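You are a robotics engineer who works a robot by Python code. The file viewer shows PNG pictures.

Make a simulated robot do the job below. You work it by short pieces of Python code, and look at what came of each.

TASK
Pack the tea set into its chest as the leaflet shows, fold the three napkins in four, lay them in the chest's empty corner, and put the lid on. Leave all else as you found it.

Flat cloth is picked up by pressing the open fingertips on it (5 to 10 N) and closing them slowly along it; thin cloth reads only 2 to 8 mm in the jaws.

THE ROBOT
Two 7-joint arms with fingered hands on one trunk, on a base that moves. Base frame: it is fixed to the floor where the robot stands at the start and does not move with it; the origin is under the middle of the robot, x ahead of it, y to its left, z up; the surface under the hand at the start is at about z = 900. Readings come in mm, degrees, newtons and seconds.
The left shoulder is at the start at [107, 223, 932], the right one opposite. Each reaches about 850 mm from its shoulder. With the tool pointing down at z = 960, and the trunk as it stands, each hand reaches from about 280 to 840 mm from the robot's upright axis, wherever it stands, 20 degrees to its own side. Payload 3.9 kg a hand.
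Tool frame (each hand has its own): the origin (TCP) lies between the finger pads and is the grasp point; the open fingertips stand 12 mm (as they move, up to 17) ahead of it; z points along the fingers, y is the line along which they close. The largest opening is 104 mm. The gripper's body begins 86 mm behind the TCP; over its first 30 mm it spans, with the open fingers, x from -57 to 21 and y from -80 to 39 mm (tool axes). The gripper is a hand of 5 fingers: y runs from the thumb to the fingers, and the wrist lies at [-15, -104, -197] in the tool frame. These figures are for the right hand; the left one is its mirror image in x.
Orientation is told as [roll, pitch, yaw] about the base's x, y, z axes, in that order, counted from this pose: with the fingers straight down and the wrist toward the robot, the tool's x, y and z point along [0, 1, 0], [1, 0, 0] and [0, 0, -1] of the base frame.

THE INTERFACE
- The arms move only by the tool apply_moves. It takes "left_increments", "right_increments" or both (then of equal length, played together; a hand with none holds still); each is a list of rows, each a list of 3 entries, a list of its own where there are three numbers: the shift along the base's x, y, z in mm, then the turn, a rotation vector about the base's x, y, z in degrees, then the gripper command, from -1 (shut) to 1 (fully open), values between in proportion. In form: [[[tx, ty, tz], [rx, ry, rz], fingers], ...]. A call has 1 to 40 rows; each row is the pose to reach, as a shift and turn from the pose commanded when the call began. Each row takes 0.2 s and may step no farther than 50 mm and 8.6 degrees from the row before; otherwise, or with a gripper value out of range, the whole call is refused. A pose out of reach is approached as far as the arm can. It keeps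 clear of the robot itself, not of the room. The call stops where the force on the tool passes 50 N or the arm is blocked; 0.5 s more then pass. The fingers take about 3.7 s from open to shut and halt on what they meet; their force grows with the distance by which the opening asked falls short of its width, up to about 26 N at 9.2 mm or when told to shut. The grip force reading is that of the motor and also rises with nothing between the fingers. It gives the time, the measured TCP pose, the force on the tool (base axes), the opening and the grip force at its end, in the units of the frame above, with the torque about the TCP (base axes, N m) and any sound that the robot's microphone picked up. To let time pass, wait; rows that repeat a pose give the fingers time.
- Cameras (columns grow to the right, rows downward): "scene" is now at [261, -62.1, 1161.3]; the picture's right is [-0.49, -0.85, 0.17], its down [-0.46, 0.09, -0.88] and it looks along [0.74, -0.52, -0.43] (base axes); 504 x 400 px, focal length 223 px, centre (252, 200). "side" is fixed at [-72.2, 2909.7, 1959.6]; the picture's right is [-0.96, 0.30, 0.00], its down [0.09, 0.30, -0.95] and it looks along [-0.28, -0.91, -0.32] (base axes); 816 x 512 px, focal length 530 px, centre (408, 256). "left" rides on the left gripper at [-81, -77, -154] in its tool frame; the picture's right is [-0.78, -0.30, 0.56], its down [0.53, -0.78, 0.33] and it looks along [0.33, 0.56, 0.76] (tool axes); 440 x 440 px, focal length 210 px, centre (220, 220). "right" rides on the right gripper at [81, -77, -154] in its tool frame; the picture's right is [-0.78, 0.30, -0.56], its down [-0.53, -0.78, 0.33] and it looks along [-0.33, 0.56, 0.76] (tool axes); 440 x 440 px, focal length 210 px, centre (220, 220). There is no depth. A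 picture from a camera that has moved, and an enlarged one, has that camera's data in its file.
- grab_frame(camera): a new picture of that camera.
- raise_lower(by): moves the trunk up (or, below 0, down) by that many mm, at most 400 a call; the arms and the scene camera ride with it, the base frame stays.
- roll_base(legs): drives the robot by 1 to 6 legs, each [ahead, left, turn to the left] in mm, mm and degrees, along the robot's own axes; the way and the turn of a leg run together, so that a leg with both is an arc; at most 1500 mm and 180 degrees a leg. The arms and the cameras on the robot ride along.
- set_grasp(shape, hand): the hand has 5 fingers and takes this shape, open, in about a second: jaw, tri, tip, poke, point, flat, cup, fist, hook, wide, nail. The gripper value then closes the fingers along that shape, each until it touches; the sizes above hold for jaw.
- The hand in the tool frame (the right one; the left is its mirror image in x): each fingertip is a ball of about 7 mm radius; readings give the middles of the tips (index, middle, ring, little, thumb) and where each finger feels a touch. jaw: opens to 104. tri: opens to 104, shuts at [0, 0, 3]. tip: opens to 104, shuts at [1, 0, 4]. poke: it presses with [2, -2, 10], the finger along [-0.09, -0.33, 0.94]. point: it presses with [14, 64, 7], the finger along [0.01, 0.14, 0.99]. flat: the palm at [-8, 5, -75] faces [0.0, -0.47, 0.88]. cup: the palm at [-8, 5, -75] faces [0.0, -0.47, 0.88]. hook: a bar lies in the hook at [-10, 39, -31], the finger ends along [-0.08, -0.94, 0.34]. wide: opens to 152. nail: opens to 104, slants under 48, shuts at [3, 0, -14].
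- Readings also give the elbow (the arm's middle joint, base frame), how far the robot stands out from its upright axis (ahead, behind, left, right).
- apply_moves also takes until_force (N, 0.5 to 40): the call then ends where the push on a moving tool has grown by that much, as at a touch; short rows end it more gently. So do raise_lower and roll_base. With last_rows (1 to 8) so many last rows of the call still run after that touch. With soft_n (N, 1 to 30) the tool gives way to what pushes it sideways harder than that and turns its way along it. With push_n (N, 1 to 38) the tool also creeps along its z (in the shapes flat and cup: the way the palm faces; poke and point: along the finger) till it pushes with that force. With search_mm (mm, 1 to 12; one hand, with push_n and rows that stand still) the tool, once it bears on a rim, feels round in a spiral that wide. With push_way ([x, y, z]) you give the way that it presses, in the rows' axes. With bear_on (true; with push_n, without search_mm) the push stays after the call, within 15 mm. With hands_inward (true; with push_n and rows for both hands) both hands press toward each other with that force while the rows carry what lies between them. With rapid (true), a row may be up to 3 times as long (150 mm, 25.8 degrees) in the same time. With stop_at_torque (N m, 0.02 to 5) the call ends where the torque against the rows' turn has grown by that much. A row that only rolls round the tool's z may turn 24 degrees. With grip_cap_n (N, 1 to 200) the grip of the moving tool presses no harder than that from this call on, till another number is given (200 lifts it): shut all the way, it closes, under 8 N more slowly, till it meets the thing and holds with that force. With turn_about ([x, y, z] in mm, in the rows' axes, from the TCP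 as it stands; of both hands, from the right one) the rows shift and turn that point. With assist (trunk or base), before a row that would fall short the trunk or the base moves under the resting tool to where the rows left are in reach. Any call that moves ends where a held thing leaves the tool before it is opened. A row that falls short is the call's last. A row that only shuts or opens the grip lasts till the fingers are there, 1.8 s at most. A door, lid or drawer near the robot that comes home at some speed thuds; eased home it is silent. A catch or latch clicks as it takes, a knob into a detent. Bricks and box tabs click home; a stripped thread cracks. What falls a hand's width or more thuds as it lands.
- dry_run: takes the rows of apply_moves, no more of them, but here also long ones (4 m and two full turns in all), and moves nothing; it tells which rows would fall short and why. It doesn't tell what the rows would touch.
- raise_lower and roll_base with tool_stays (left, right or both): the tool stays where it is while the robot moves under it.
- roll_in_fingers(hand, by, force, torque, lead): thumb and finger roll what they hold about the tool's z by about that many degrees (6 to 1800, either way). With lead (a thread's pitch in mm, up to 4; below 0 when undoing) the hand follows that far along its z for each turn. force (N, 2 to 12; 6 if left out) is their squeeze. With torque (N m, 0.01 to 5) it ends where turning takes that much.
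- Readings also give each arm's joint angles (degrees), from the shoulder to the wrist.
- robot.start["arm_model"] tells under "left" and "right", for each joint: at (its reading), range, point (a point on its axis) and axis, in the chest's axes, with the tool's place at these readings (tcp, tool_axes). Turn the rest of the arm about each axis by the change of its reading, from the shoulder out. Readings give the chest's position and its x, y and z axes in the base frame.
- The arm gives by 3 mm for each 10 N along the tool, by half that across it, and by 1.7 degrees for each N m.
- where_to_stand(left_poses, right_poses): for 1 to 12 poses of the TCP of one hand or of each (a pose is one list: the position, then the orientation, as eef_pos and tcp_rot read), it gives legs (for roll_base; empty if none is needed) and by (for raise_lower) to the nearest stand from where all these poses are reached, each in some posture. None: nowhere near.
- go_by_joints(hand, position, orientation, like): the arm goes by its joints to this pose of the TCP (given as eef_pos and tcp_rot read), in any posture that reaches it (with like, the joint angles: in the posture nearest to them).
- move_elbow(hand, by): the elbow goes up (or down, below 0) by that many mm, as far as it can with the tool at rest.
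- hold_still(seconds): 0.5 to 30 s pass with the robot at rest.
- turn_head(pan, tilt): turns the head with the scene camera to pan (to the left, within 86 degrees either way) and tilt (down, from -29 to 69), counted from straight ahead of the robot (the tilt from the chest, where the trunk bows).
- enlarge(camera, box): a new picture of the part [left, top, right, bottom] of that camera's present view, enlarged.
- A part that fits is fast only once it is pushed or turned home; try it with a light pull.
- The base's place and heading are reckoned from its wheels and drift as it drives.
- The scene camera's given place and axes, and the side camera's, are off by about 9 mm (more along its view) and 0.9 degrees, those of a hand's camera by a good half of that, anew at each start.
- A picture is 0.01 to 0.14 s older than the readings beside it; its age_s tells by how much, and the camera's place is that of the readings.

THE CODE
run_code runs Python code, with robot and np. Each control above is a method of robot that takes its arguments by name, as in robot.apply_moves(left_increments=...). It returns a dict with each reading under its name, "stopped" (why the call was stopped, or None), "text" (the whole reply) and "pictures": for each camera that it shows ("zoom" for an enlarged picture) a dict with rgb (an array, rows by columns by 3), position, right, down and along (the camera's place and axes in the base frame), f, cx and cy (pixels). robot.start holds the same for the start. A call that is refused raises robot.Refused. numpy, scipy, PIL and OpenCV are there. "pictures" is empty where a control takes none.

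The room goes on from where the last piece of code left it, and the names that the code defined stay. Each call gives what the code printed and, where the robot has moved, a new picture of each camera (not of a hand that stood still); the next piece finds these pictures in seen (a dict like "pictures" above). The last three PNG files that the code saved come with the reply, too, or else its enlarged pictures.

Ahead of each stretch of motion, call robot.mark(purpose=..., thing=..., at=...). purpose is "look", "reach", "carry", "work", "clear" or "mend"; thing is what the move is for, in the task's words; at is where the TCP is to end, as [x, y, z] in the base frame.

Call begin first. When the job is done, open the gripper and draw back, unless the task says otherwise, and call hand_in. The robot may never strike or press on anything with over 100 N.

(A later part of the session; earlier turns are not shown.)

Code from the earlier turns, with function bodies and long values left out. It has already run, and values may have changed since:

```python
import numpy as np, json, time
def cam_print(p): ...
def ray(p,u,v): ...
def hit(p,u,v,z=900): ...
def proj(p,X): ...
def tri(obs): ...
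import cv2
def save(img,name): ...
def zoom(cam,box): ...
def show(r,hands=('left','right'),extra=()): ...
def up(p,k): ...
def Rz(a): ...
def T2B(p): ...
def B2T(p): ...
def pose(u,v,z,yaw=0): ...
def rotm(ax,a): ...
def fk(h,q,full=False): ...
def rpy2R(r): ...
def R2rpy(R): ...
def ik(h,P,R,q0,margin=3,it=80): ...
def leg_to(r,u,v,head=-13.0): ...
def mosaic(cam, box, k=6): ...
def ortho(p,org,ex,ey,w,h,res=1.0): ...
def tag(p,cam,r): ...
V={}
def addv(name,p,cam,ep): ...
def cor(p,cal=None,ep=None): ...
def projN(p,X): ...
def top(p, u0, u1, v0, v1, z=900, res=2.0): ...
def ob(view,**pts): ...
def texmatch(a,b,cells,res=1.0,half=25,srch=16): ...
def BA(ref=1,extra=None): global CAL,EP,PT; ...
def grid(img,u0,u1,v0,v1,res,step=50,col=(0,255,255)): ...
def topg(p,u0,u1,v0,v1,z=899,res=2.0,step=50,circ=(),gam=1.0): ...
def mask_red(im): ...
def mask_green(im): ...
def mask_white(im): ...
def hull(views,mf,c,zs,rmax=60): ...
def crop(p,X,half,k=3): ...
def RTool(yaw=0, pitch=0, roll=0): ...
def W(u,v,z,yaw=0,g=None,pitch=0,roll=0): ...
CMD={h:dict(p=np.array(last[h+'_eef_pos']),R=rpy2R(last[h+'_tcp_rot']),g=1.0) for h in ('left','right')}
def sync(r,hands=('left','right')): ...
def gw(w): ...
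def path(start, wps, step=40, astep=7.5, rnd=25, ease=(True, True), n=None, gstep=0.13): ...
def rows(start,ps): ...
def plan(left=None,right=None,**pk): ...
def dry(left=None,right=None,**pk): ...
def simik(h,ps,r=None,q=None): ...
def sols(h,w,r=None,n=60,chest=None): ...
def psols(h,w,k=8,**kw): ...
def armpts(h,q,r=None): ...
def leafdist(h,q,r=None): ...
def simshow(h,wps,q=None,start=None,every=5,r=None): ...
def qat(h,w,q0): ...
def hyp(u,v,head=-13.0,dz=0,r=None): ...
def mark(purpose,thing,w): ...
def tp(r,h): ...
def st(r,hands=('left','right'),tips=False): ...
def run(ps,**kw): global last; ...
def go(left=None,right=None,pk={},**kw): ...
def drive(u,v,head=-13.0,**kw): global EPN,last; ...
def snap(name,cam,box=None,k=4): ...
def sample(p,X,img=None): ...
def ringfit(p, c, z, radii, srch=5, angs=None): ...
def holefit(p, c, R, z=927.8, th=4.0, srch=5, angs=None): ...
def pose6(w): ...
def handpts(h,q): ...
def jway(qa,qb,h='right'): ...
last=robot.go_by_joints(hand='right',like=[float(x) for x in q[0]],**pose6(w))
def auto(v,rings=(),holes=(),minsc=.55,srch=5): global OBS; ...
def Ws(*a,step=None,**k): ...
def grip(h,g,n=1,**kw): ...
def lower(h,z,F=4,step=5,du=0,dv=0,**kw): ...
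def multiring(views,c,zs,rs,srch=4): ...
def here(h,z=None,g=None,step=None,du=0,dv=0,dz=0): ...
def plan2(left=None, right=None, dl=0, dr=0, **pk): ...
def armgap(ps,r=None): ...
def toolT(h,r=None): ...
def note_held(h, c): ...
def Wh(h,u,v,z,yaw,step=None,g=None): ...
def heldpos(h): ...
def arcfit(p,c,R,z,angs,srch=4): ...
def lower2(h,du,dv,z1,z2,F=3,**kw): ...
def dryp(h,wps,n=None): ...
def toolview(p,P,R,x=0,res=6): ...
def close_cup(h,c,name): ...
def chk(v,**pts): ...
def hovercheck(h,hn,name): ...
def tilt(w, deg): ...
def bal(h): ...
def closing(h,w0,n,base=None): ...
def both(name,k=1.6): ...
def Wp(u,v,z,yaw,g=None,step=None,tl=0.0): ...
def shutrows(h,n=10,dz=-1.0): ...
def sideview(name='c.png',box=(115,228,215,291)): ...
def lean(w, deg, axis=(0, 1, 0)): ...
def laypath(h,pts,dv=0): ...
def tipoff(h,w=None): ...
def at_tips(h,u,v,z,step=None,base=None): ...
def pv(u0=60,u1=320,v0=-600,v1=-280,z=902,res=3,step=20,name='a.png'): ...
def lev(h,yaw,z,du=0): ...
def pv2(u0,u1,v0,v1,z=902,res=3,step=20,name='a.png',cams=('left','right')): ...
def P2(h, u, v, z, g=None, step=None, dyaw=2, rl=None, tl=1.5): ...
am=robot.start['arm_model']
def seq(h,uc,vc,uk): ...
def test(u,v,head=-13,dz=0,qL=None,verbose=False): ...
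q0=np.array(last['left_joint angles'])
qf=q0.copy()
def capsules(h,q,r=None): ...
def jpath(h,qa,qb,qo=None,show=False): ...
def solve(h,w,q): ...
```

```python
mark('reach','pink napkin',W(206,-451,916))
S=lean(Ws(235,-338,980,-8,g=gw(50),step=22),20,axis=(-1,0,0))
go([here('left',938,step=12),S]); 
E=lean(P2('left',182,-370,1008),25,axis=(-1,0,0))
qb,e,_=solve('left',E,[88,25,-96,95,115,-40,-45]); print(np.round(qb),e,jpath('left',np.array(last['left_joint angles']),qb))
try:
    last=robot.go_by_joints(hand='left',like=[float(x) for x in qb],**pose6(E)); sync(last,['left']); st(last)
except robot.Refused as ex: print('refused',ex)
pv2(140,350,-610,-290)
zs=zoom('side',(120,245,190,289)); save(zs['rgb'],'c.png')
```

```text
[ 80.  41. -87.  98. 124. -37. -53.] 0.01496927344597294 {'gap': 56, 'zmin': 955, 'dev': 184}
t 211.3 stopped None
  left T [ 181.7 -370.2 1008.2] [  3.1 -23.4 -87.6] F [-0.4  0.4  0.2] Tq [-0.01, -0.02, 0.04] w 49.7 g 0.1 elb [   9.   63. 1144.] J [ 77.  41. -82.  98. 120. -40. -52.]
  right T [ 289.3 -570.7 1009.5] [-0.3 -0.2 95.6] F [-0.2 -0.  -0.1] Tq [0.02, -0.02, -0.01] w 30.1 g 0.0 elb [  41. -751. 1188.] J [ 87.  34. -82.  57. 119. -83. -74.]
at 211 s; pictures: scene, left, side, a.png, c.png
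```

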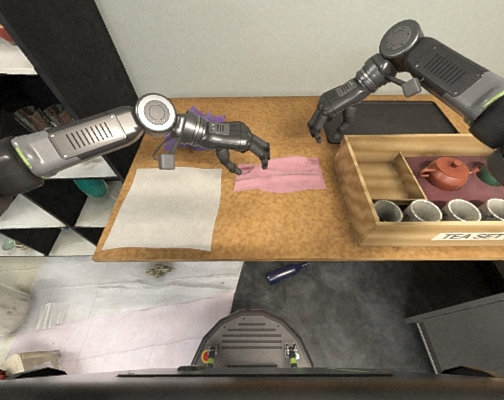

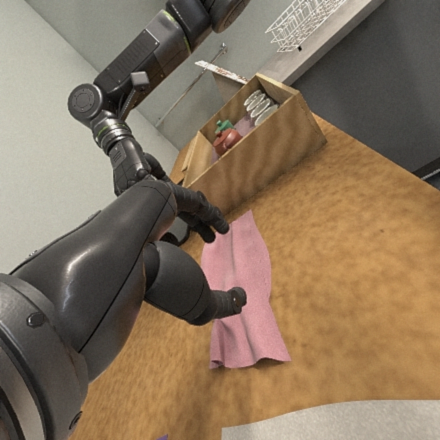

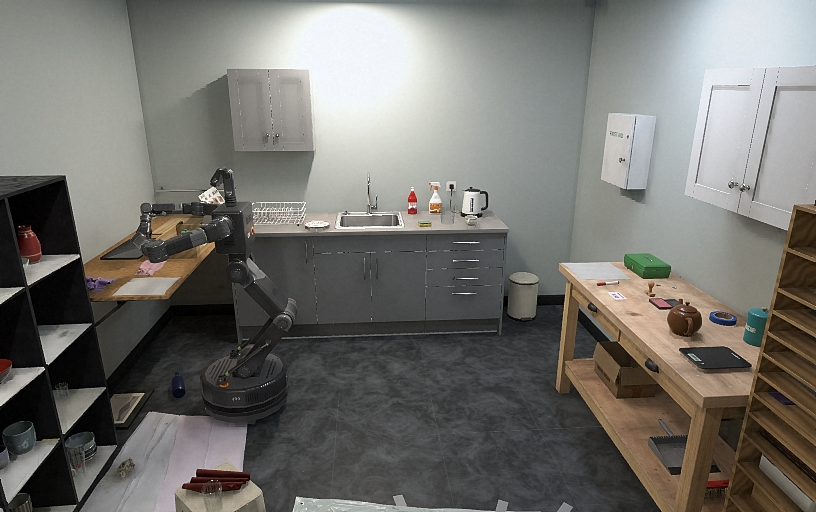

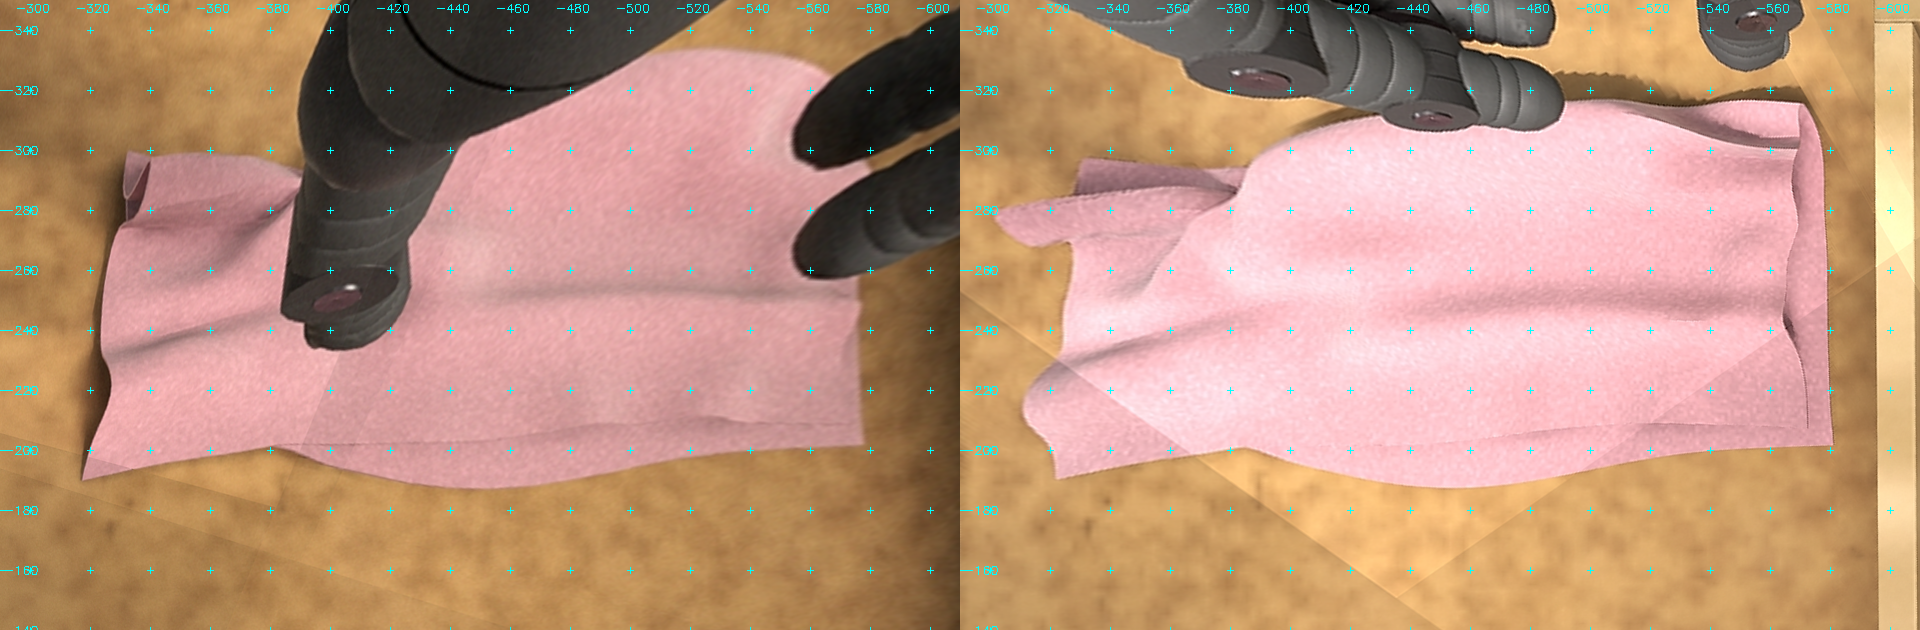

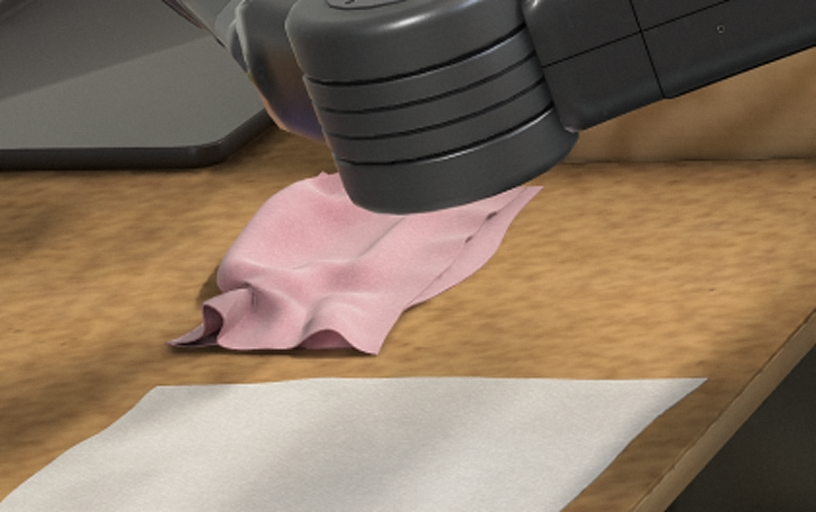

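```python
z=zoom('left',[200,310,300,385]); save(cv2.resize(z['rgb'],None,fx=2,fy=2,interpolation=cv2.INTER_CUBIC),'a.png')
snap('ps','scene',[220,140,340,205],6); save(topg(V['ps'],160,350,-610,-290,903,3,20),'b.png')
```

```text
at 211 s; pictures: a.png, b.png
```

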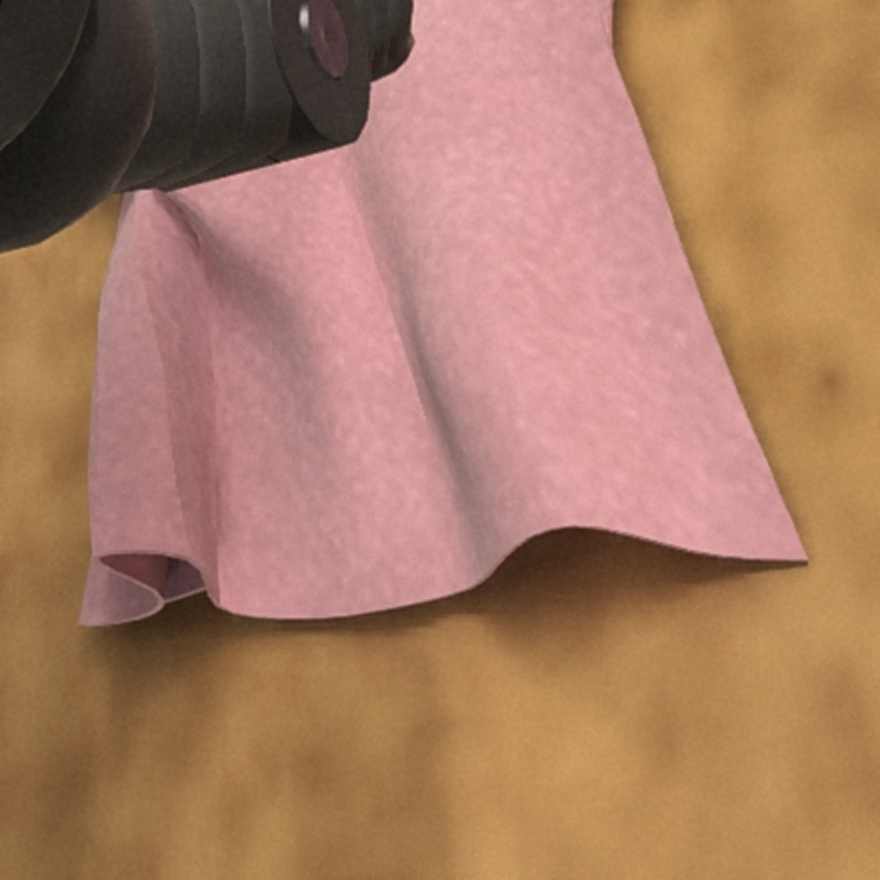

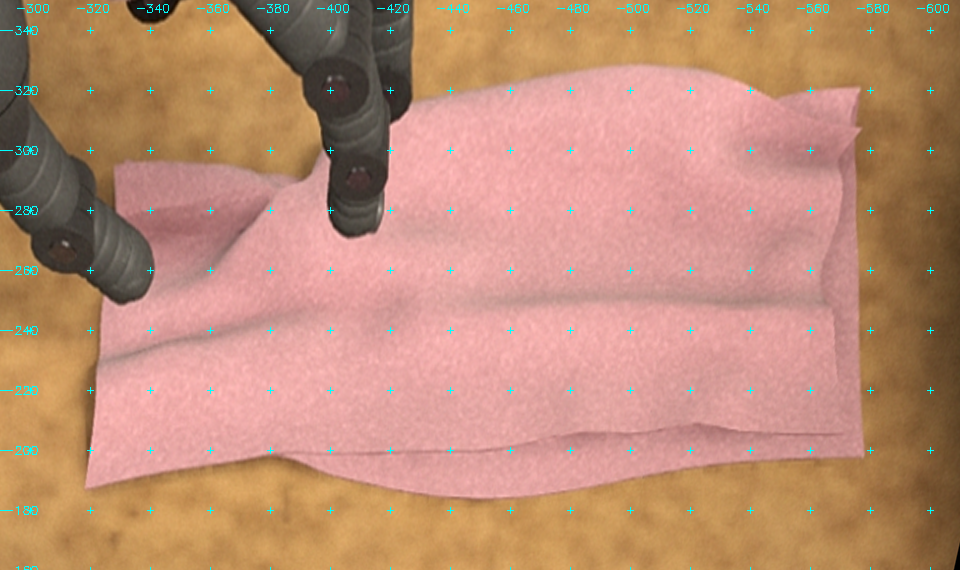

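```python
L=[P2('left',204,-440,955,g=gw(36),step=25,dyaw=0),P2('left',204,-450,935,step=15,dyaw=0),P2('left',204,-450,916,step=9,dyaw=0)]
R=[P2('right',300,-475,970,g=gw(36),step=25,dyaw=0),P2('right',297,-451,942,step=15,dyaw=0),P2('right',297,-451,916,step=9,dyaw=0)]
ps=plan(L,R); print(len(ps['left'])); g_=armgap(ps)
r=robot.dry_run(**{h+'_increments':rows(CMD[h],ps[h]) for h in ps}); print(r['text'][:500])
if g_>5 and 'short' not in r['text']:
    run(ps); st(last,tips=True)
    pv2(140,350,-610,-290)
    zs=zoom('side',(115,228,195,289)); save(zs['rgb'],'c.png')
    zs=zoom('scene',(200,80,360,210)); save(cv2.resize(zs['rgb'],None,fx=2,fy=2),'b.png')
```

```text
11
arm gap 44 {'left': 'err 0.2 leaf 821', 'right': 'err 0.5 leaf 519'}
every row is in reach
left fingertips at the last pose, as now bent (base frame): [[463.0, -413.0, 910.0], [481.0, -417.0, 912.0], [501.0, -383.0, 973.0], [511.0, -385.0, 979.0], [486.0, -352.0, 914.0]]
right fingertips at the last pose, as now bent (base frame): [[565.0, -383.0, 912.0], [582.0, -388.0, 911.0], [594.0, -418.0, 970.0], [605.0, -422.0, 977.0], [563.0, -429.0, 913.0]]
t 214.1 stopped None
  left T [ 204.3 -449.3  916. ] [  4.    1.  -89.7] F [-0.1  0.3  0.2] Tq [-0.04, 0.01, 0.01] w 36.9 g 0.0 elb [  76.  -71. 1174.] J [  86.   15. -100.   80.  104.  -44.  -34.]
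    tips [[-8.9, 24.7, 4.4], [9.1, 25.1, 4.3], [24.8, -6.9, -55.2], [36.4, -8.0, -61.9], [0.0, -25.6, 3.4]]
  right T [ 296.8 -451.5  915.7] [ 2.1  1.3 90. ] F [-0.3  0.  -0.1] Tq [0.0, -0.05, -0.02] w 34.8 g 0.0 elb [  67. -678. 1143.] J [ 79.  21. -84.  53. 113. -69. -64.]
    tips [[8.9, 25.2, 4.0], [-9.5, 24.8, 3.7], [-25.1, -6.8, -54.8], [-35.8, -8.0, -61.6], [-0.1, -25.4, 2.8]]
   left joints allow a turn about the tool's z of : [80.0, -10.0]
   right joints allow a turn about the tool's z of : [90.0, -30.0]
at 214 s; pictures: scene, right, left, side, a.png, c.png, b.png
```

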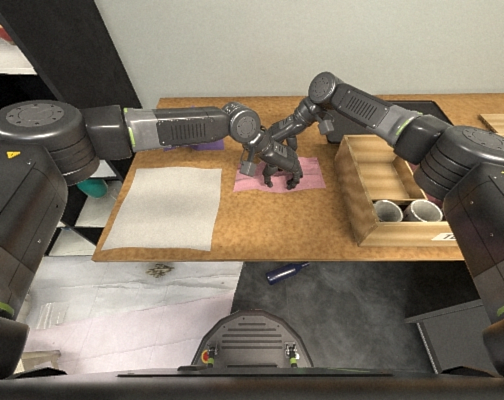

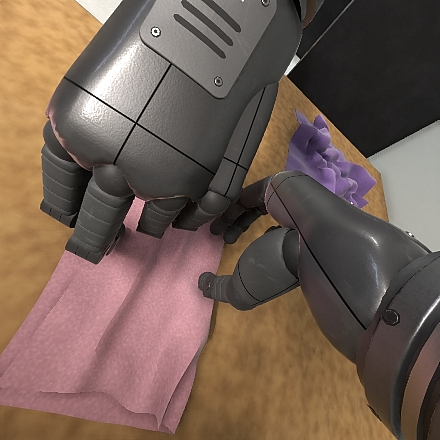

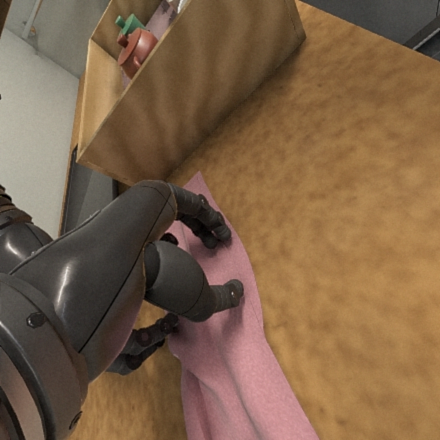

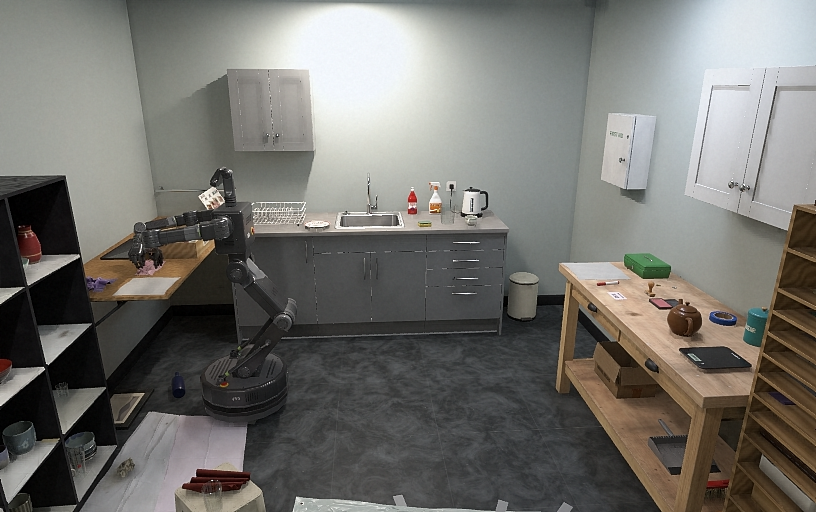

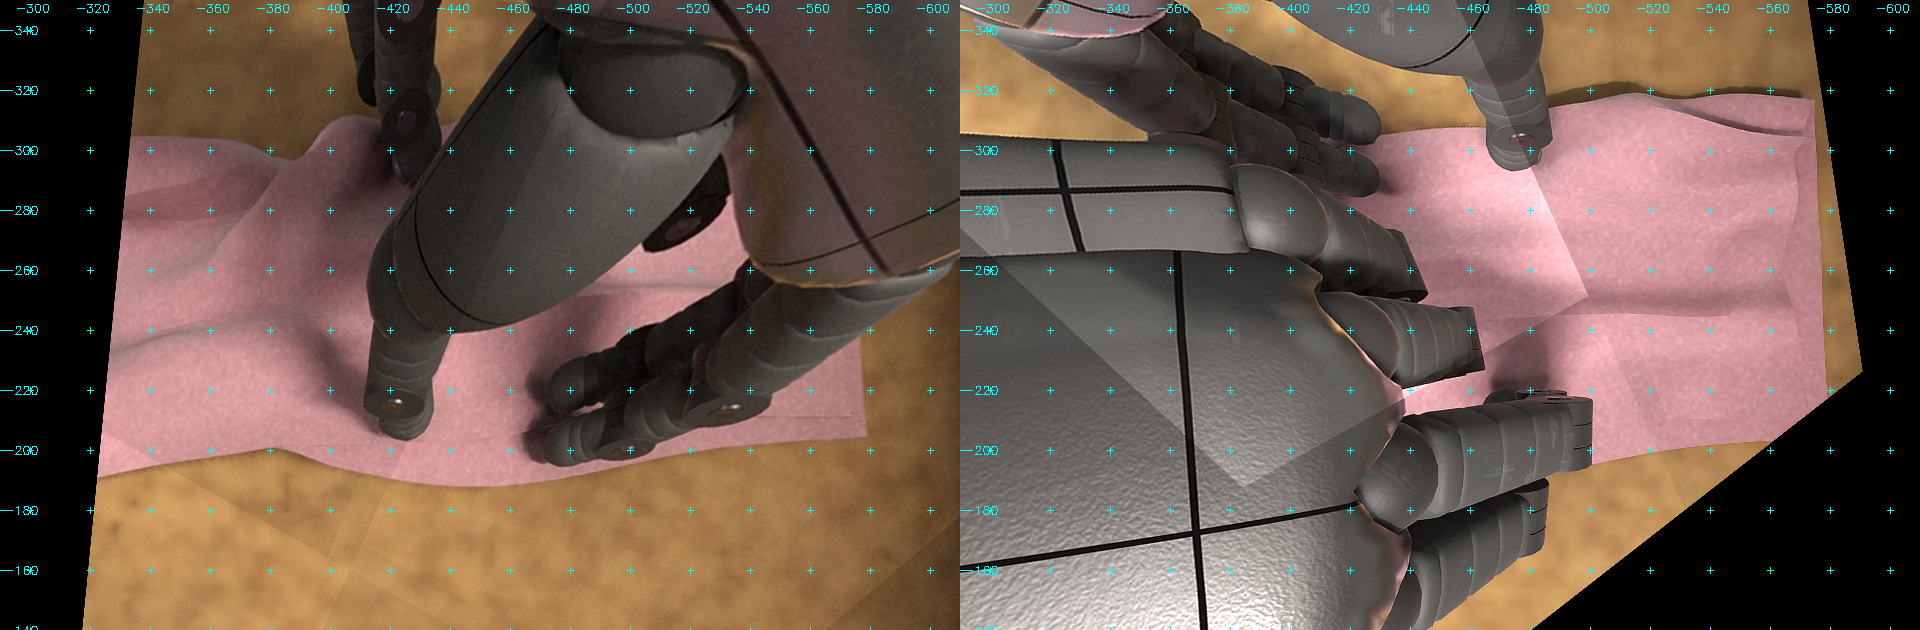

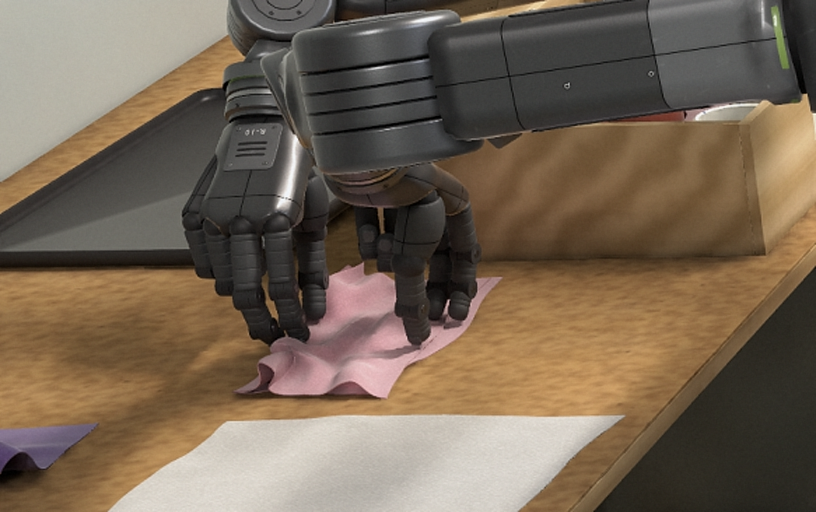

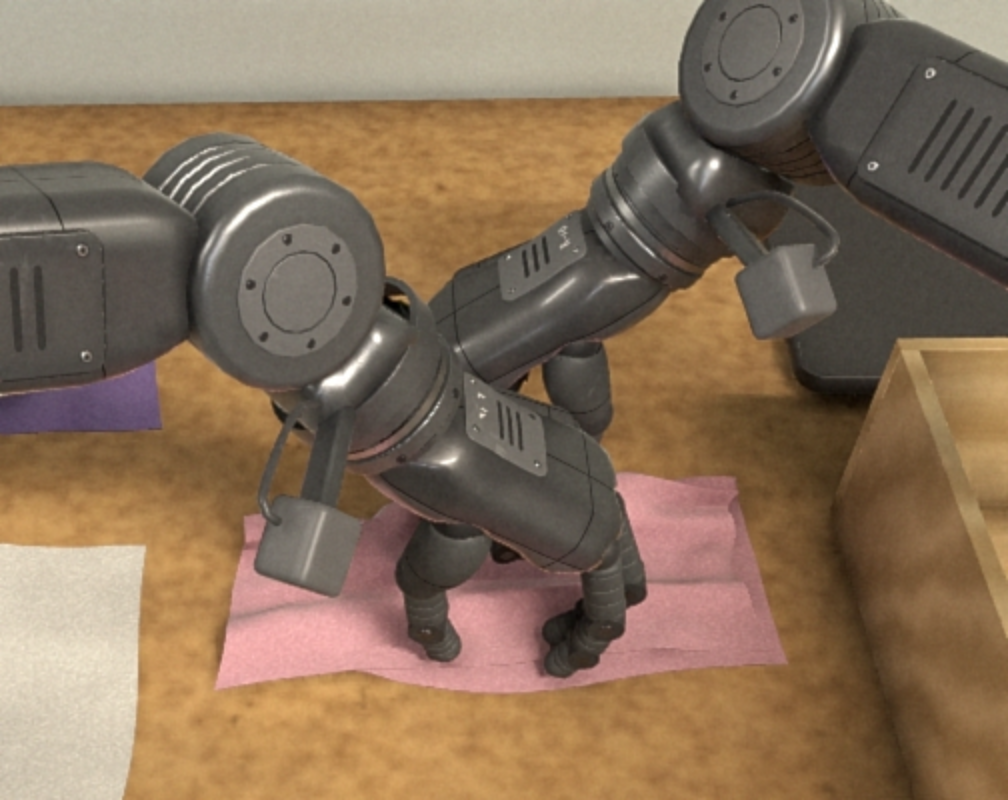

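```python
mark('work','pink napkin',W(204,-450,912))
ps={'left':path(CMD['left'],[here('left',914)],rnd=0,n=2),'right':path(CMD['right'],[here('right',914,du=-5)],rnd=0,n=2)}
ps={h:p+[p[-1]]*3 for h,p in ps.items()}
run(ps,push_n=9); st(last,tips=True)
run({h:shutrows(h) for h in ('left','right')},push_n=9,grip_cap_n=7); st(last,tips=True)
pv2(140,350,-610,-290)
zs=zoom('side',(120,245,190,289)); save(zs['rgb'],'c.png')
zs=zoom('scene',(225,140,335,205)); save(cv2.resize(zs['rgb'],None,fx=2,fy=2),'b.png')
```

```text
t 215.6 stopped None
  left T [ 205.2 -450.2  912.6] [  4.1   0.3 -89.7] F [-1.   1.3 10.2] Tq [-0.24, 0.14, -0.01] w 36.9 g 0.1 elb [  76.  -73. 1168.] J [  85.   15. -100.   78.  105.  -44.  -36.]
    tips [[-9.1, 23.9, 3.9], [9.1, 25.1, 4.3], [24.8, -6.9, -55.2], [36.4, -8.0, -61.9], [0.1, -27.2, 2.1]]
  right T [ 292.6 -451.3  912.7] [ 1.7  0.6 89.7] F [3.6 0.  9.8] Tq [0.22, -0.07, -0.09] w 35.2 g 0.1 elb [  64. -683. 1139.] J [ 78.  21. -84.  54. 113. -68. -64.]
    tips [[8.9, 23.6, 4.2], [-9.0, 24.4, 3.8], [-25.1, -6.8, -54.8], [-35.8, -8.0, -61.6], [-0.1, -25.4, 2.8]]
   left_mean force : [-0.24, 0.63, 9.83]
   left_touch : [[-13.9, 24.2, 11.6], None, None, None, None]
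   right_mean force : [3.15, -0.37, 9.85]
   left joints allow a turn about the tool's z of : [70.0, -10.0]
   right joints allow a turn about the tool's z of : [90.0, -30.0]
t 220.0 stopped None
  left T [ 204.7 -452.7  912.2] [  4.1   0.2 -89.7] F [ 0.6 -2.8  9.4] Tq [-0.2, 0.13, 0.05] w 0.0 g 6.7 elb [  76.  -74. 1167.] J [  85.   14. -100.   78.  104.  -43.  -36.]
    tips [[-8.4, 17.4, 3.6], [9.6, -1.6, 3.1], [24.4, -5.5, -66.2], [36.9, -6.3, -70.4], [-3.1, 1.9, 1.4]]
  right T [ 291.3 -451.1  911.9] [ 1.8  0.9 89.8] F [-1.1  1.7  9.4] Tq [0.14, -0.01, -0.03] w 10.2 g 6.9 elb [  65. -683. 1139.] J [ 78.  21. -84.  54. 112. -68. -64.]
    tips [[8.6, 16.5, 3.2], [-8.7, 8.2, 3.0], [-25.5, -3.4, -65.3], [-37.0, -5.7, -70.2], [1.4, -6.1, 2.4]]
   left_touch : [[-12.8, 17.3, 11.7], None, None, None, None]
   left joints allow a turn about the tool's z of : [70.0, -10.0]
   right joints allow a turn about the tool's z of : [90.0, -30.0]
at 220 s; pictures: scene, right, left, side, a.png, c.png, b.png
```

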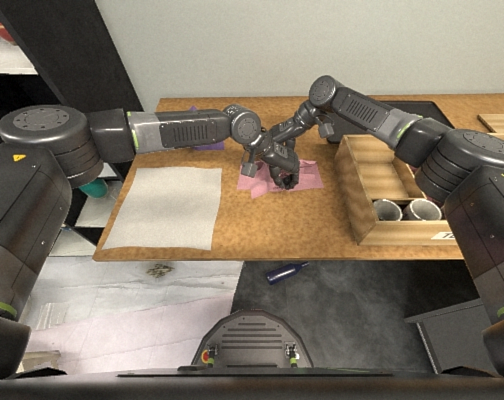

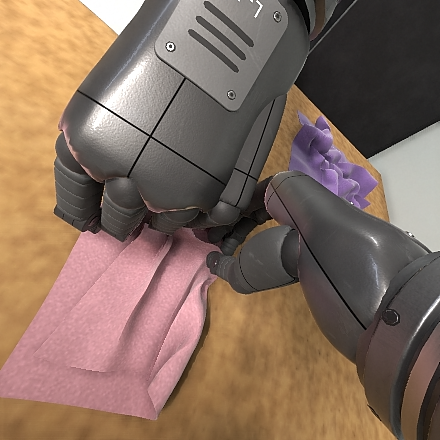

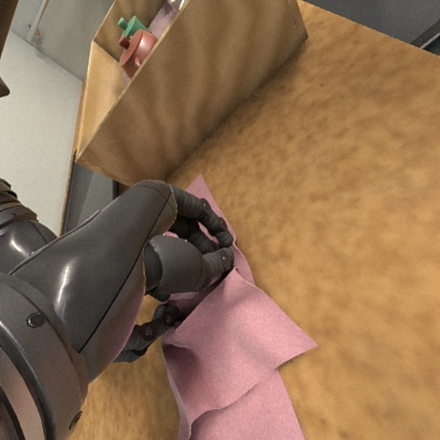

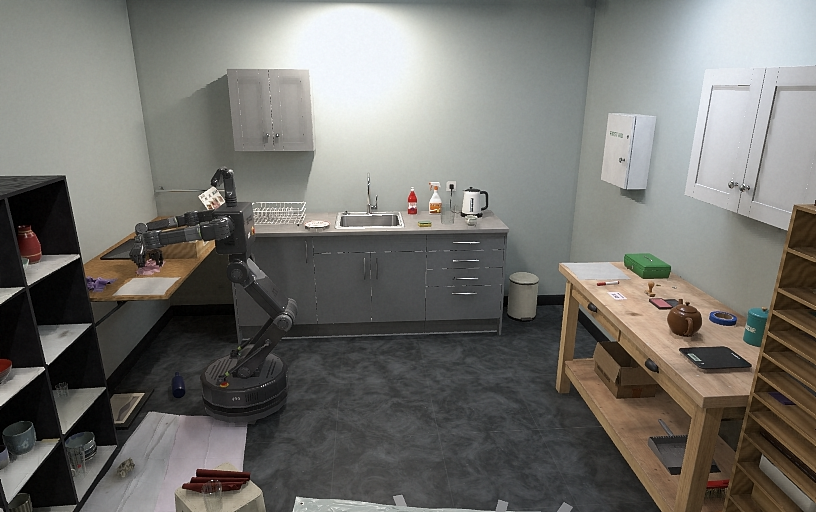

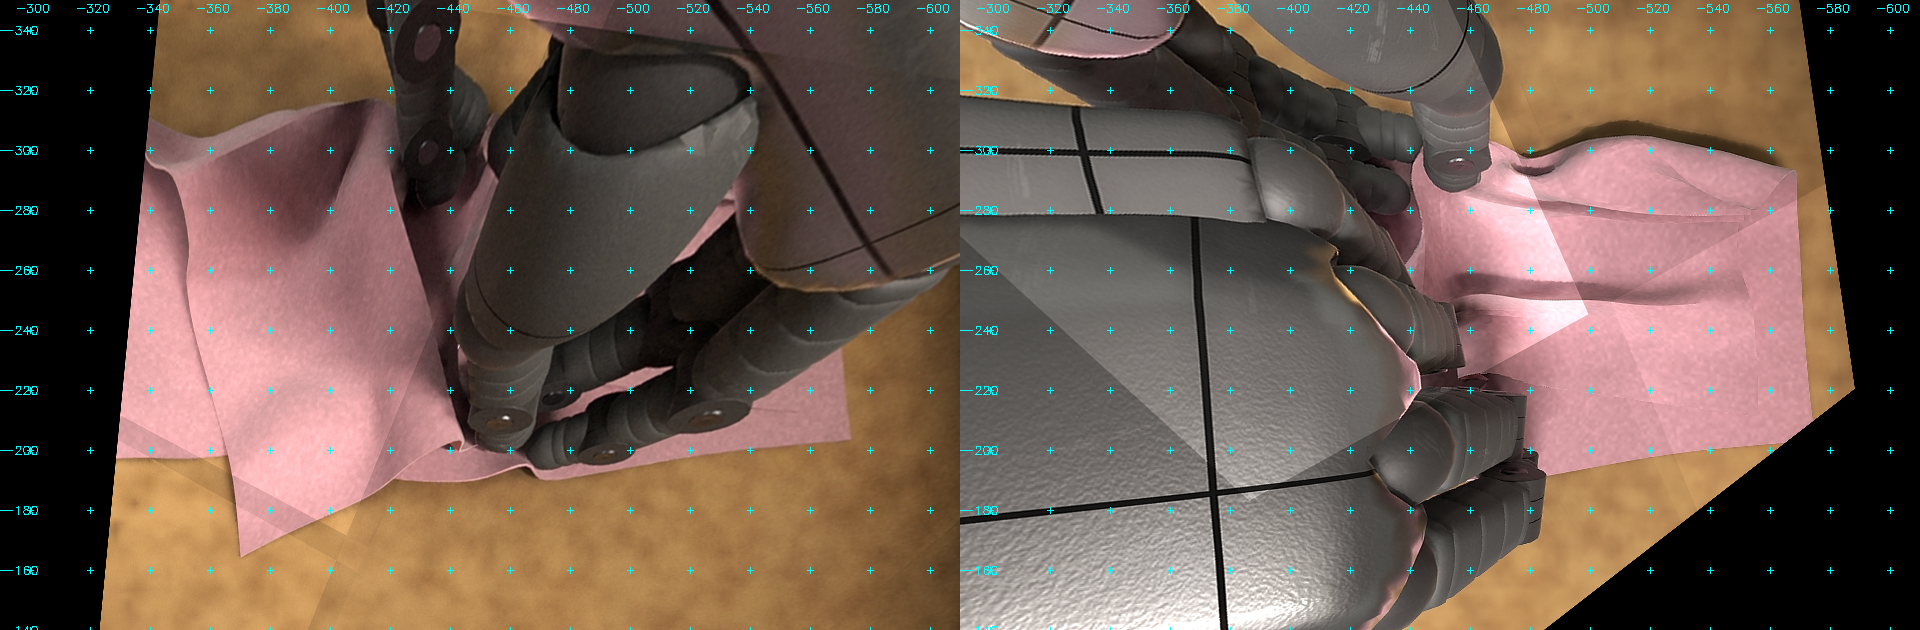

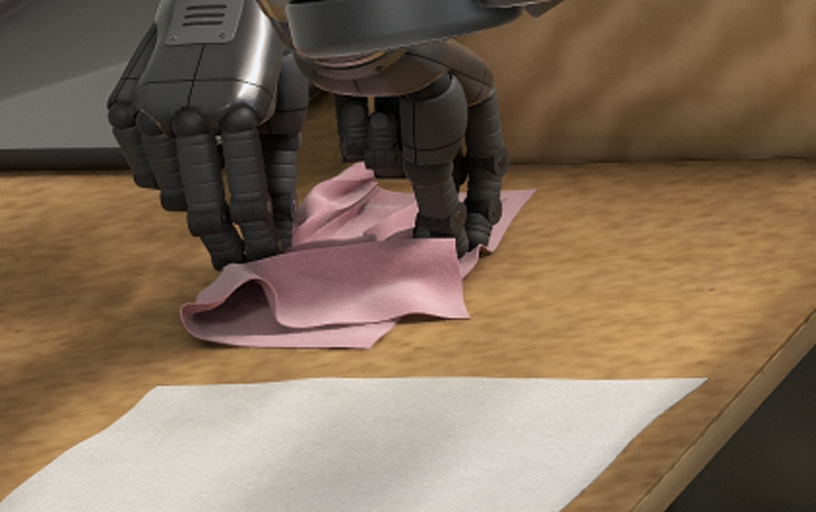

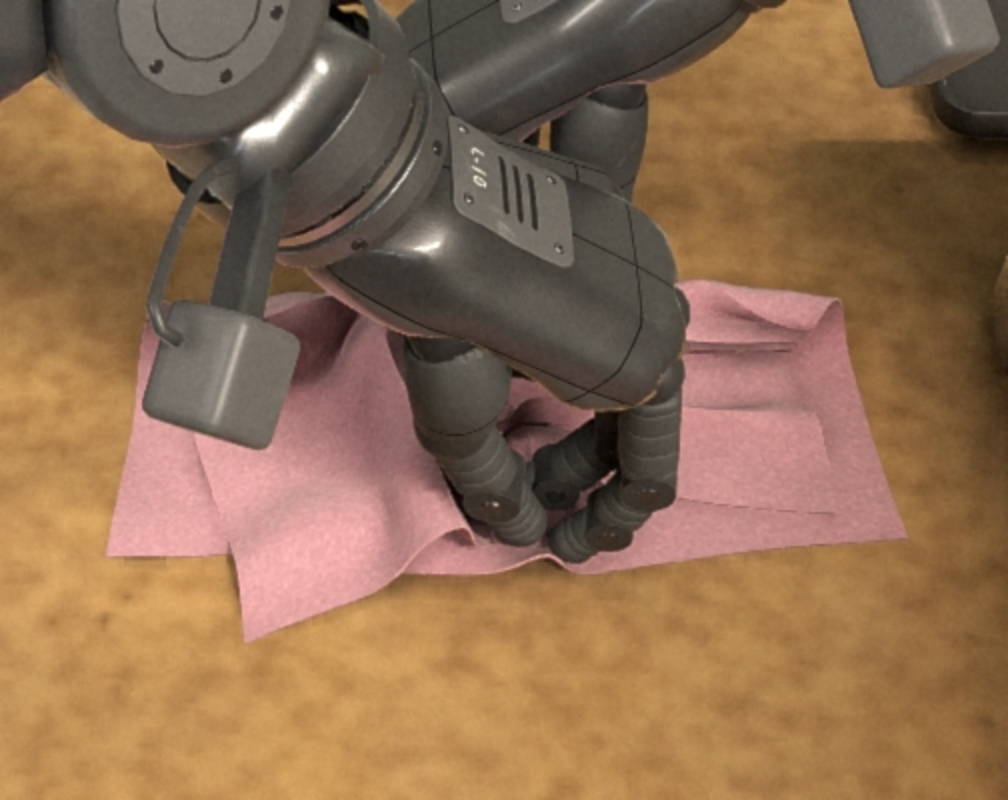

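```python
mark('mend','pink napkin',W(195,-400,948))
h='left'; b=CMD[h]; t=B2T(b['p'])
L=[here(h,t[2]+7,g=gw(6),step=4),here(h,t[2]+12,g=gw(22),step=6),here(h,944,g=gw(30),step=14,du=-2),P2(h,196,-405,950,step=25,dyaw=0,rl=0,tl=-6)]
ps=plan(L); armgap(ps); run(ps)
last=robot.set_grasp(shape='tip',hand='left'); CMD['left']['g']=1.0; st(last,tips=True)
pv2(140,350,-610,-290)
zs=zoom('side',(120,245,190,289)); save(zs['rgb'],'c.png')
snap('ps','scene',[220,140,340,210],6); save(topg(V['ps'],140,350,-610,-290,903,3,20),'b.png')
```

```text
arm gap 33 {'left': 'err 0.5 leaf 818'}
!! ended off the aim None {'left': array([-0.3,  3.1, -4.9])}
t 223.2 stopped None
  left T [ 195.7 -401.6  944.9] [  0.   -5.1 -90.4] F [-0.4  0.4  0.3] Tq [-0.03, -0.04, 0.04] w 99.4 g 0.2 elb [  59.  -16. 1166.] J [ 84.  25. -94.  84. 113. -48. -44.]
    tips [[-1.2, 57.9, 1.7], [9.8, -4.5, -43.0], [24.9, -6.7, -54.7], [36.5, -8.4, -61.2], [1.2, -58.7, 2.7]]
  right T [ 291.5 -451.   911.9] [ 1.8  0.9 89.9] F [-1.6  1.4  9.6] Tq [0.16, -0.02, -0.03] w 10.1 g 6.9 elb [  64. -683. 1139.] J [ 78.  21. -84.  54. 112. -68. -64.]
    tips [[8.6, 16.5, 3.2], [-8.7, 8.2, 3.0], [-25.5, -3.4, -65.3], [-37.0, -5.7, -70.2], [1.4, -6.1, 2.4]]
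at 223 s; pictures: scene, left, side, a.png, c.png, b.png
```

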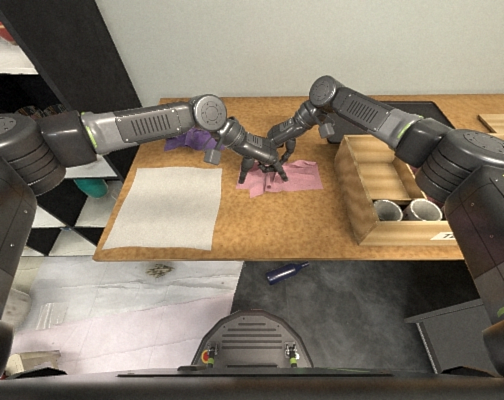

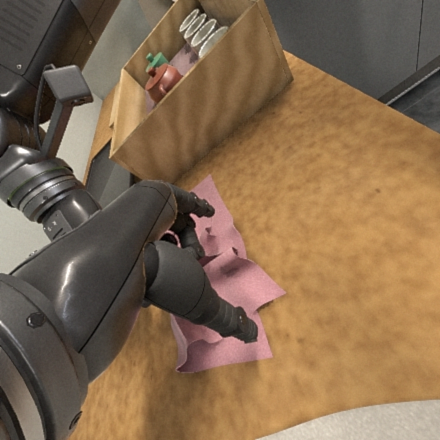

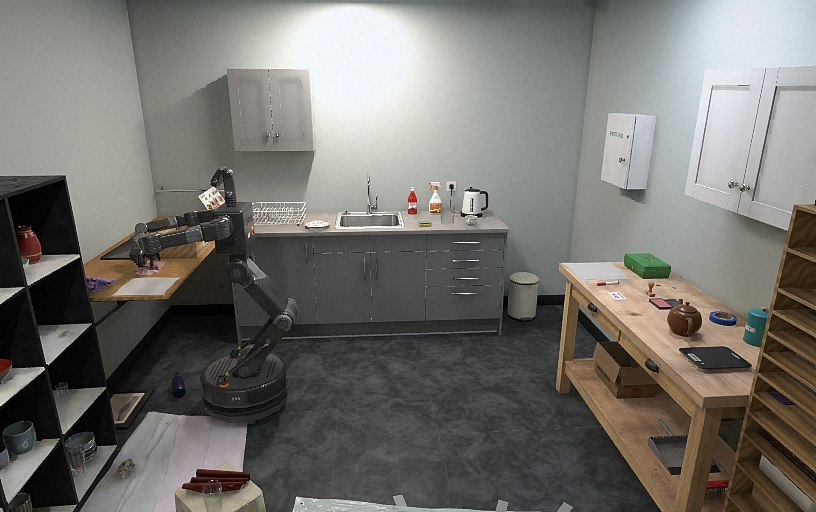

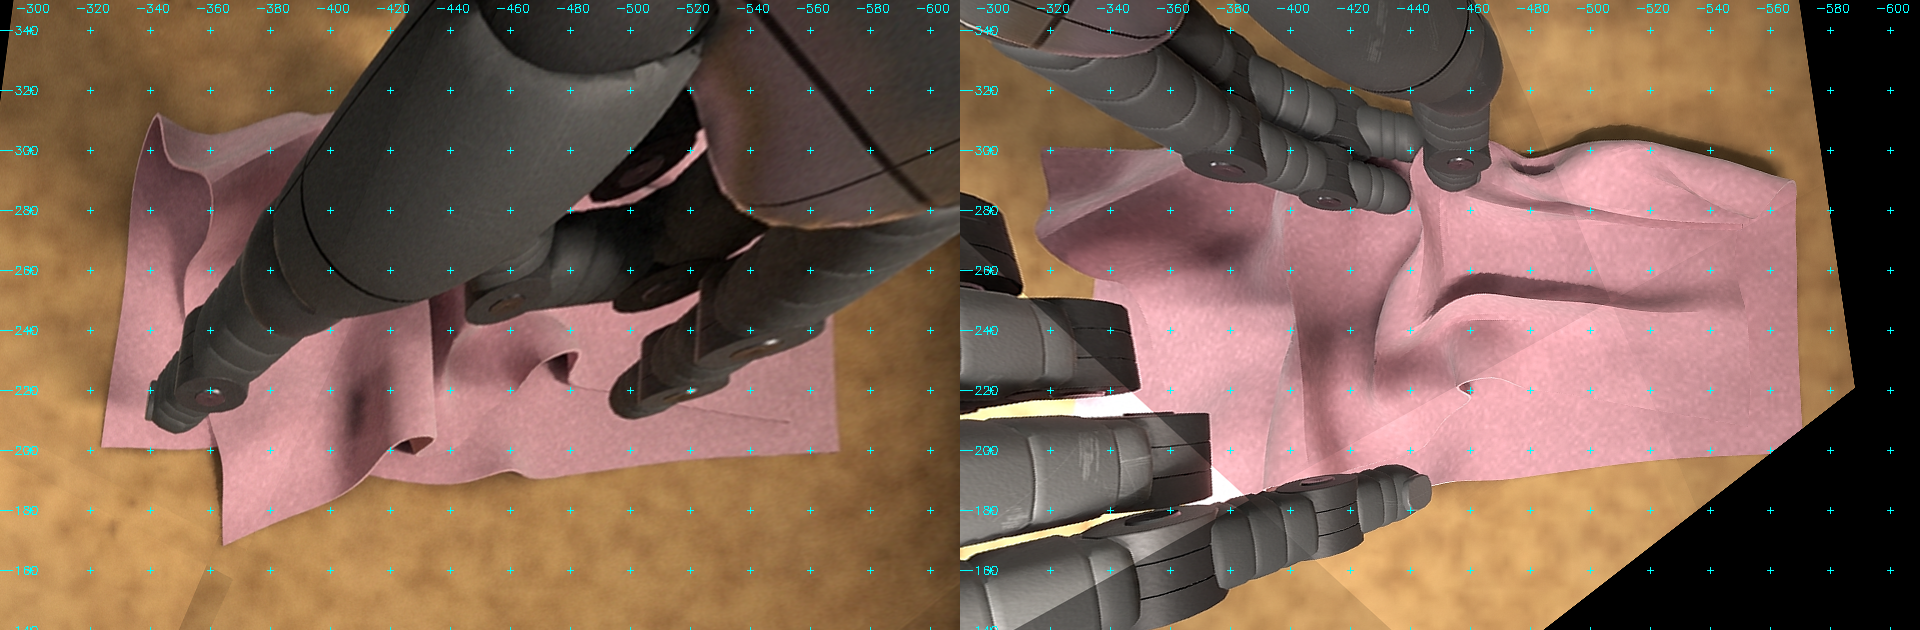

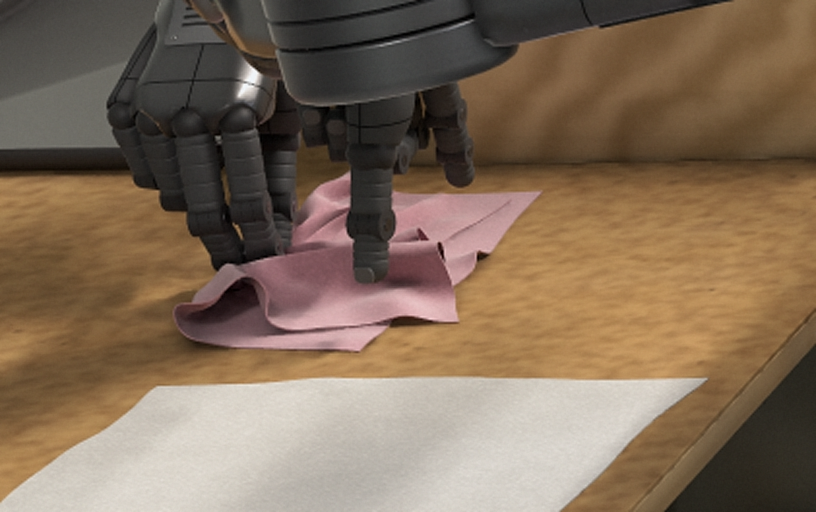

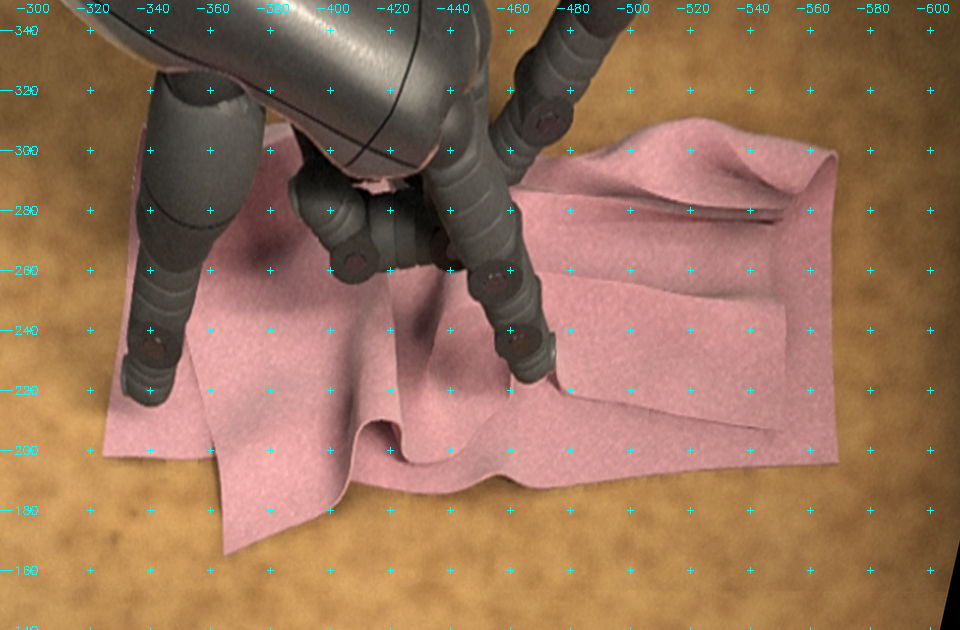

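```python
def thumb_at(w,u,v,z,width,hand='left',step=None):
    o=w['R']@np.array([1.0 if hand=='left' else -1.0,-(width/2+8.5),3.0]); return dict(w,p=T2B([u,v,z])-o,g=gw(width),step=step or 20)
b=P2('left',0,0,0,dyaw=0,rl=-2,tl=-12)
L=[thumb_at(b,208,-377,930,62,step=20),thumb_at(b,208,-377,912,62,step=8)]
ps=plan(L,gstep=0.115); armgap(ps); mark('mend','pink napkin',thumb_at(b,234,-350,910,62)); run(ps); st(last,['left'],tips=True)
s=path(CMD['left'],[thumb_at(b,234,-350,912,62,step=7)])
run({'left':[dict(CMD['left'])]*3+s},push_n=3); st(last,['left'],tips=True)
pv2(140,350,-610,-290)
zs=zoom('side',(120,245,190,289)); save(zs['rgb'],'c.png')
snap('ps','scene',[220,140,340,210],6); save(topg(V['ps'],140,350,-610,-290,903,3,20),'b.png')
```

```text
arm gap 43 {'left': 'err 0.1 leaf 855'}
t 225.8 stopped None
  left T [ 206.5 -415.   922.7] [  1.7 -11.9 -90.3] F [-0.4  0.4  0.1] Tq [-0.05, -0.03, 0.05] w 62.0 g 0.0 elb [  52.  -17. 1130.] J [ 77.  25. -90.  81. 114. -43. -51.]
    tips [[-0.3, 37.6, 3.8], [9.2, -3.9, -47.1], [24.6, -7.6, -56.5], [36.5, -8.4, -61.2], [0.2, -38.5, 3.4]]
   left joints allow a turn about the tool's z of : [130.0, -10.0]
t 228.3 stopped None
  left T [ 231.9 -390.5  920.3] [  1.8 -11.8 -90.3] F [-1.6 -1.7  5.6] Tq [0.16, -0.08, 0.08] w 61.9 g 0.1 elb [  50.  -15. 1123.] J [ 75.  25. -86.  75. 117. -48. -58.]
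    tips [[-0.3, 37.6, 3.8], [9.2, -3.9, -47.1], [24.6, -7.6, -56.5], [36.5, -8.4, -61.2], [-0.1, -37.7, 3.3]]
   left joints allow a turn about the tool's z of : [120.0, -20.0]
at 228 s; pictures: scene, left, side, a.png, c.png, b.png
```

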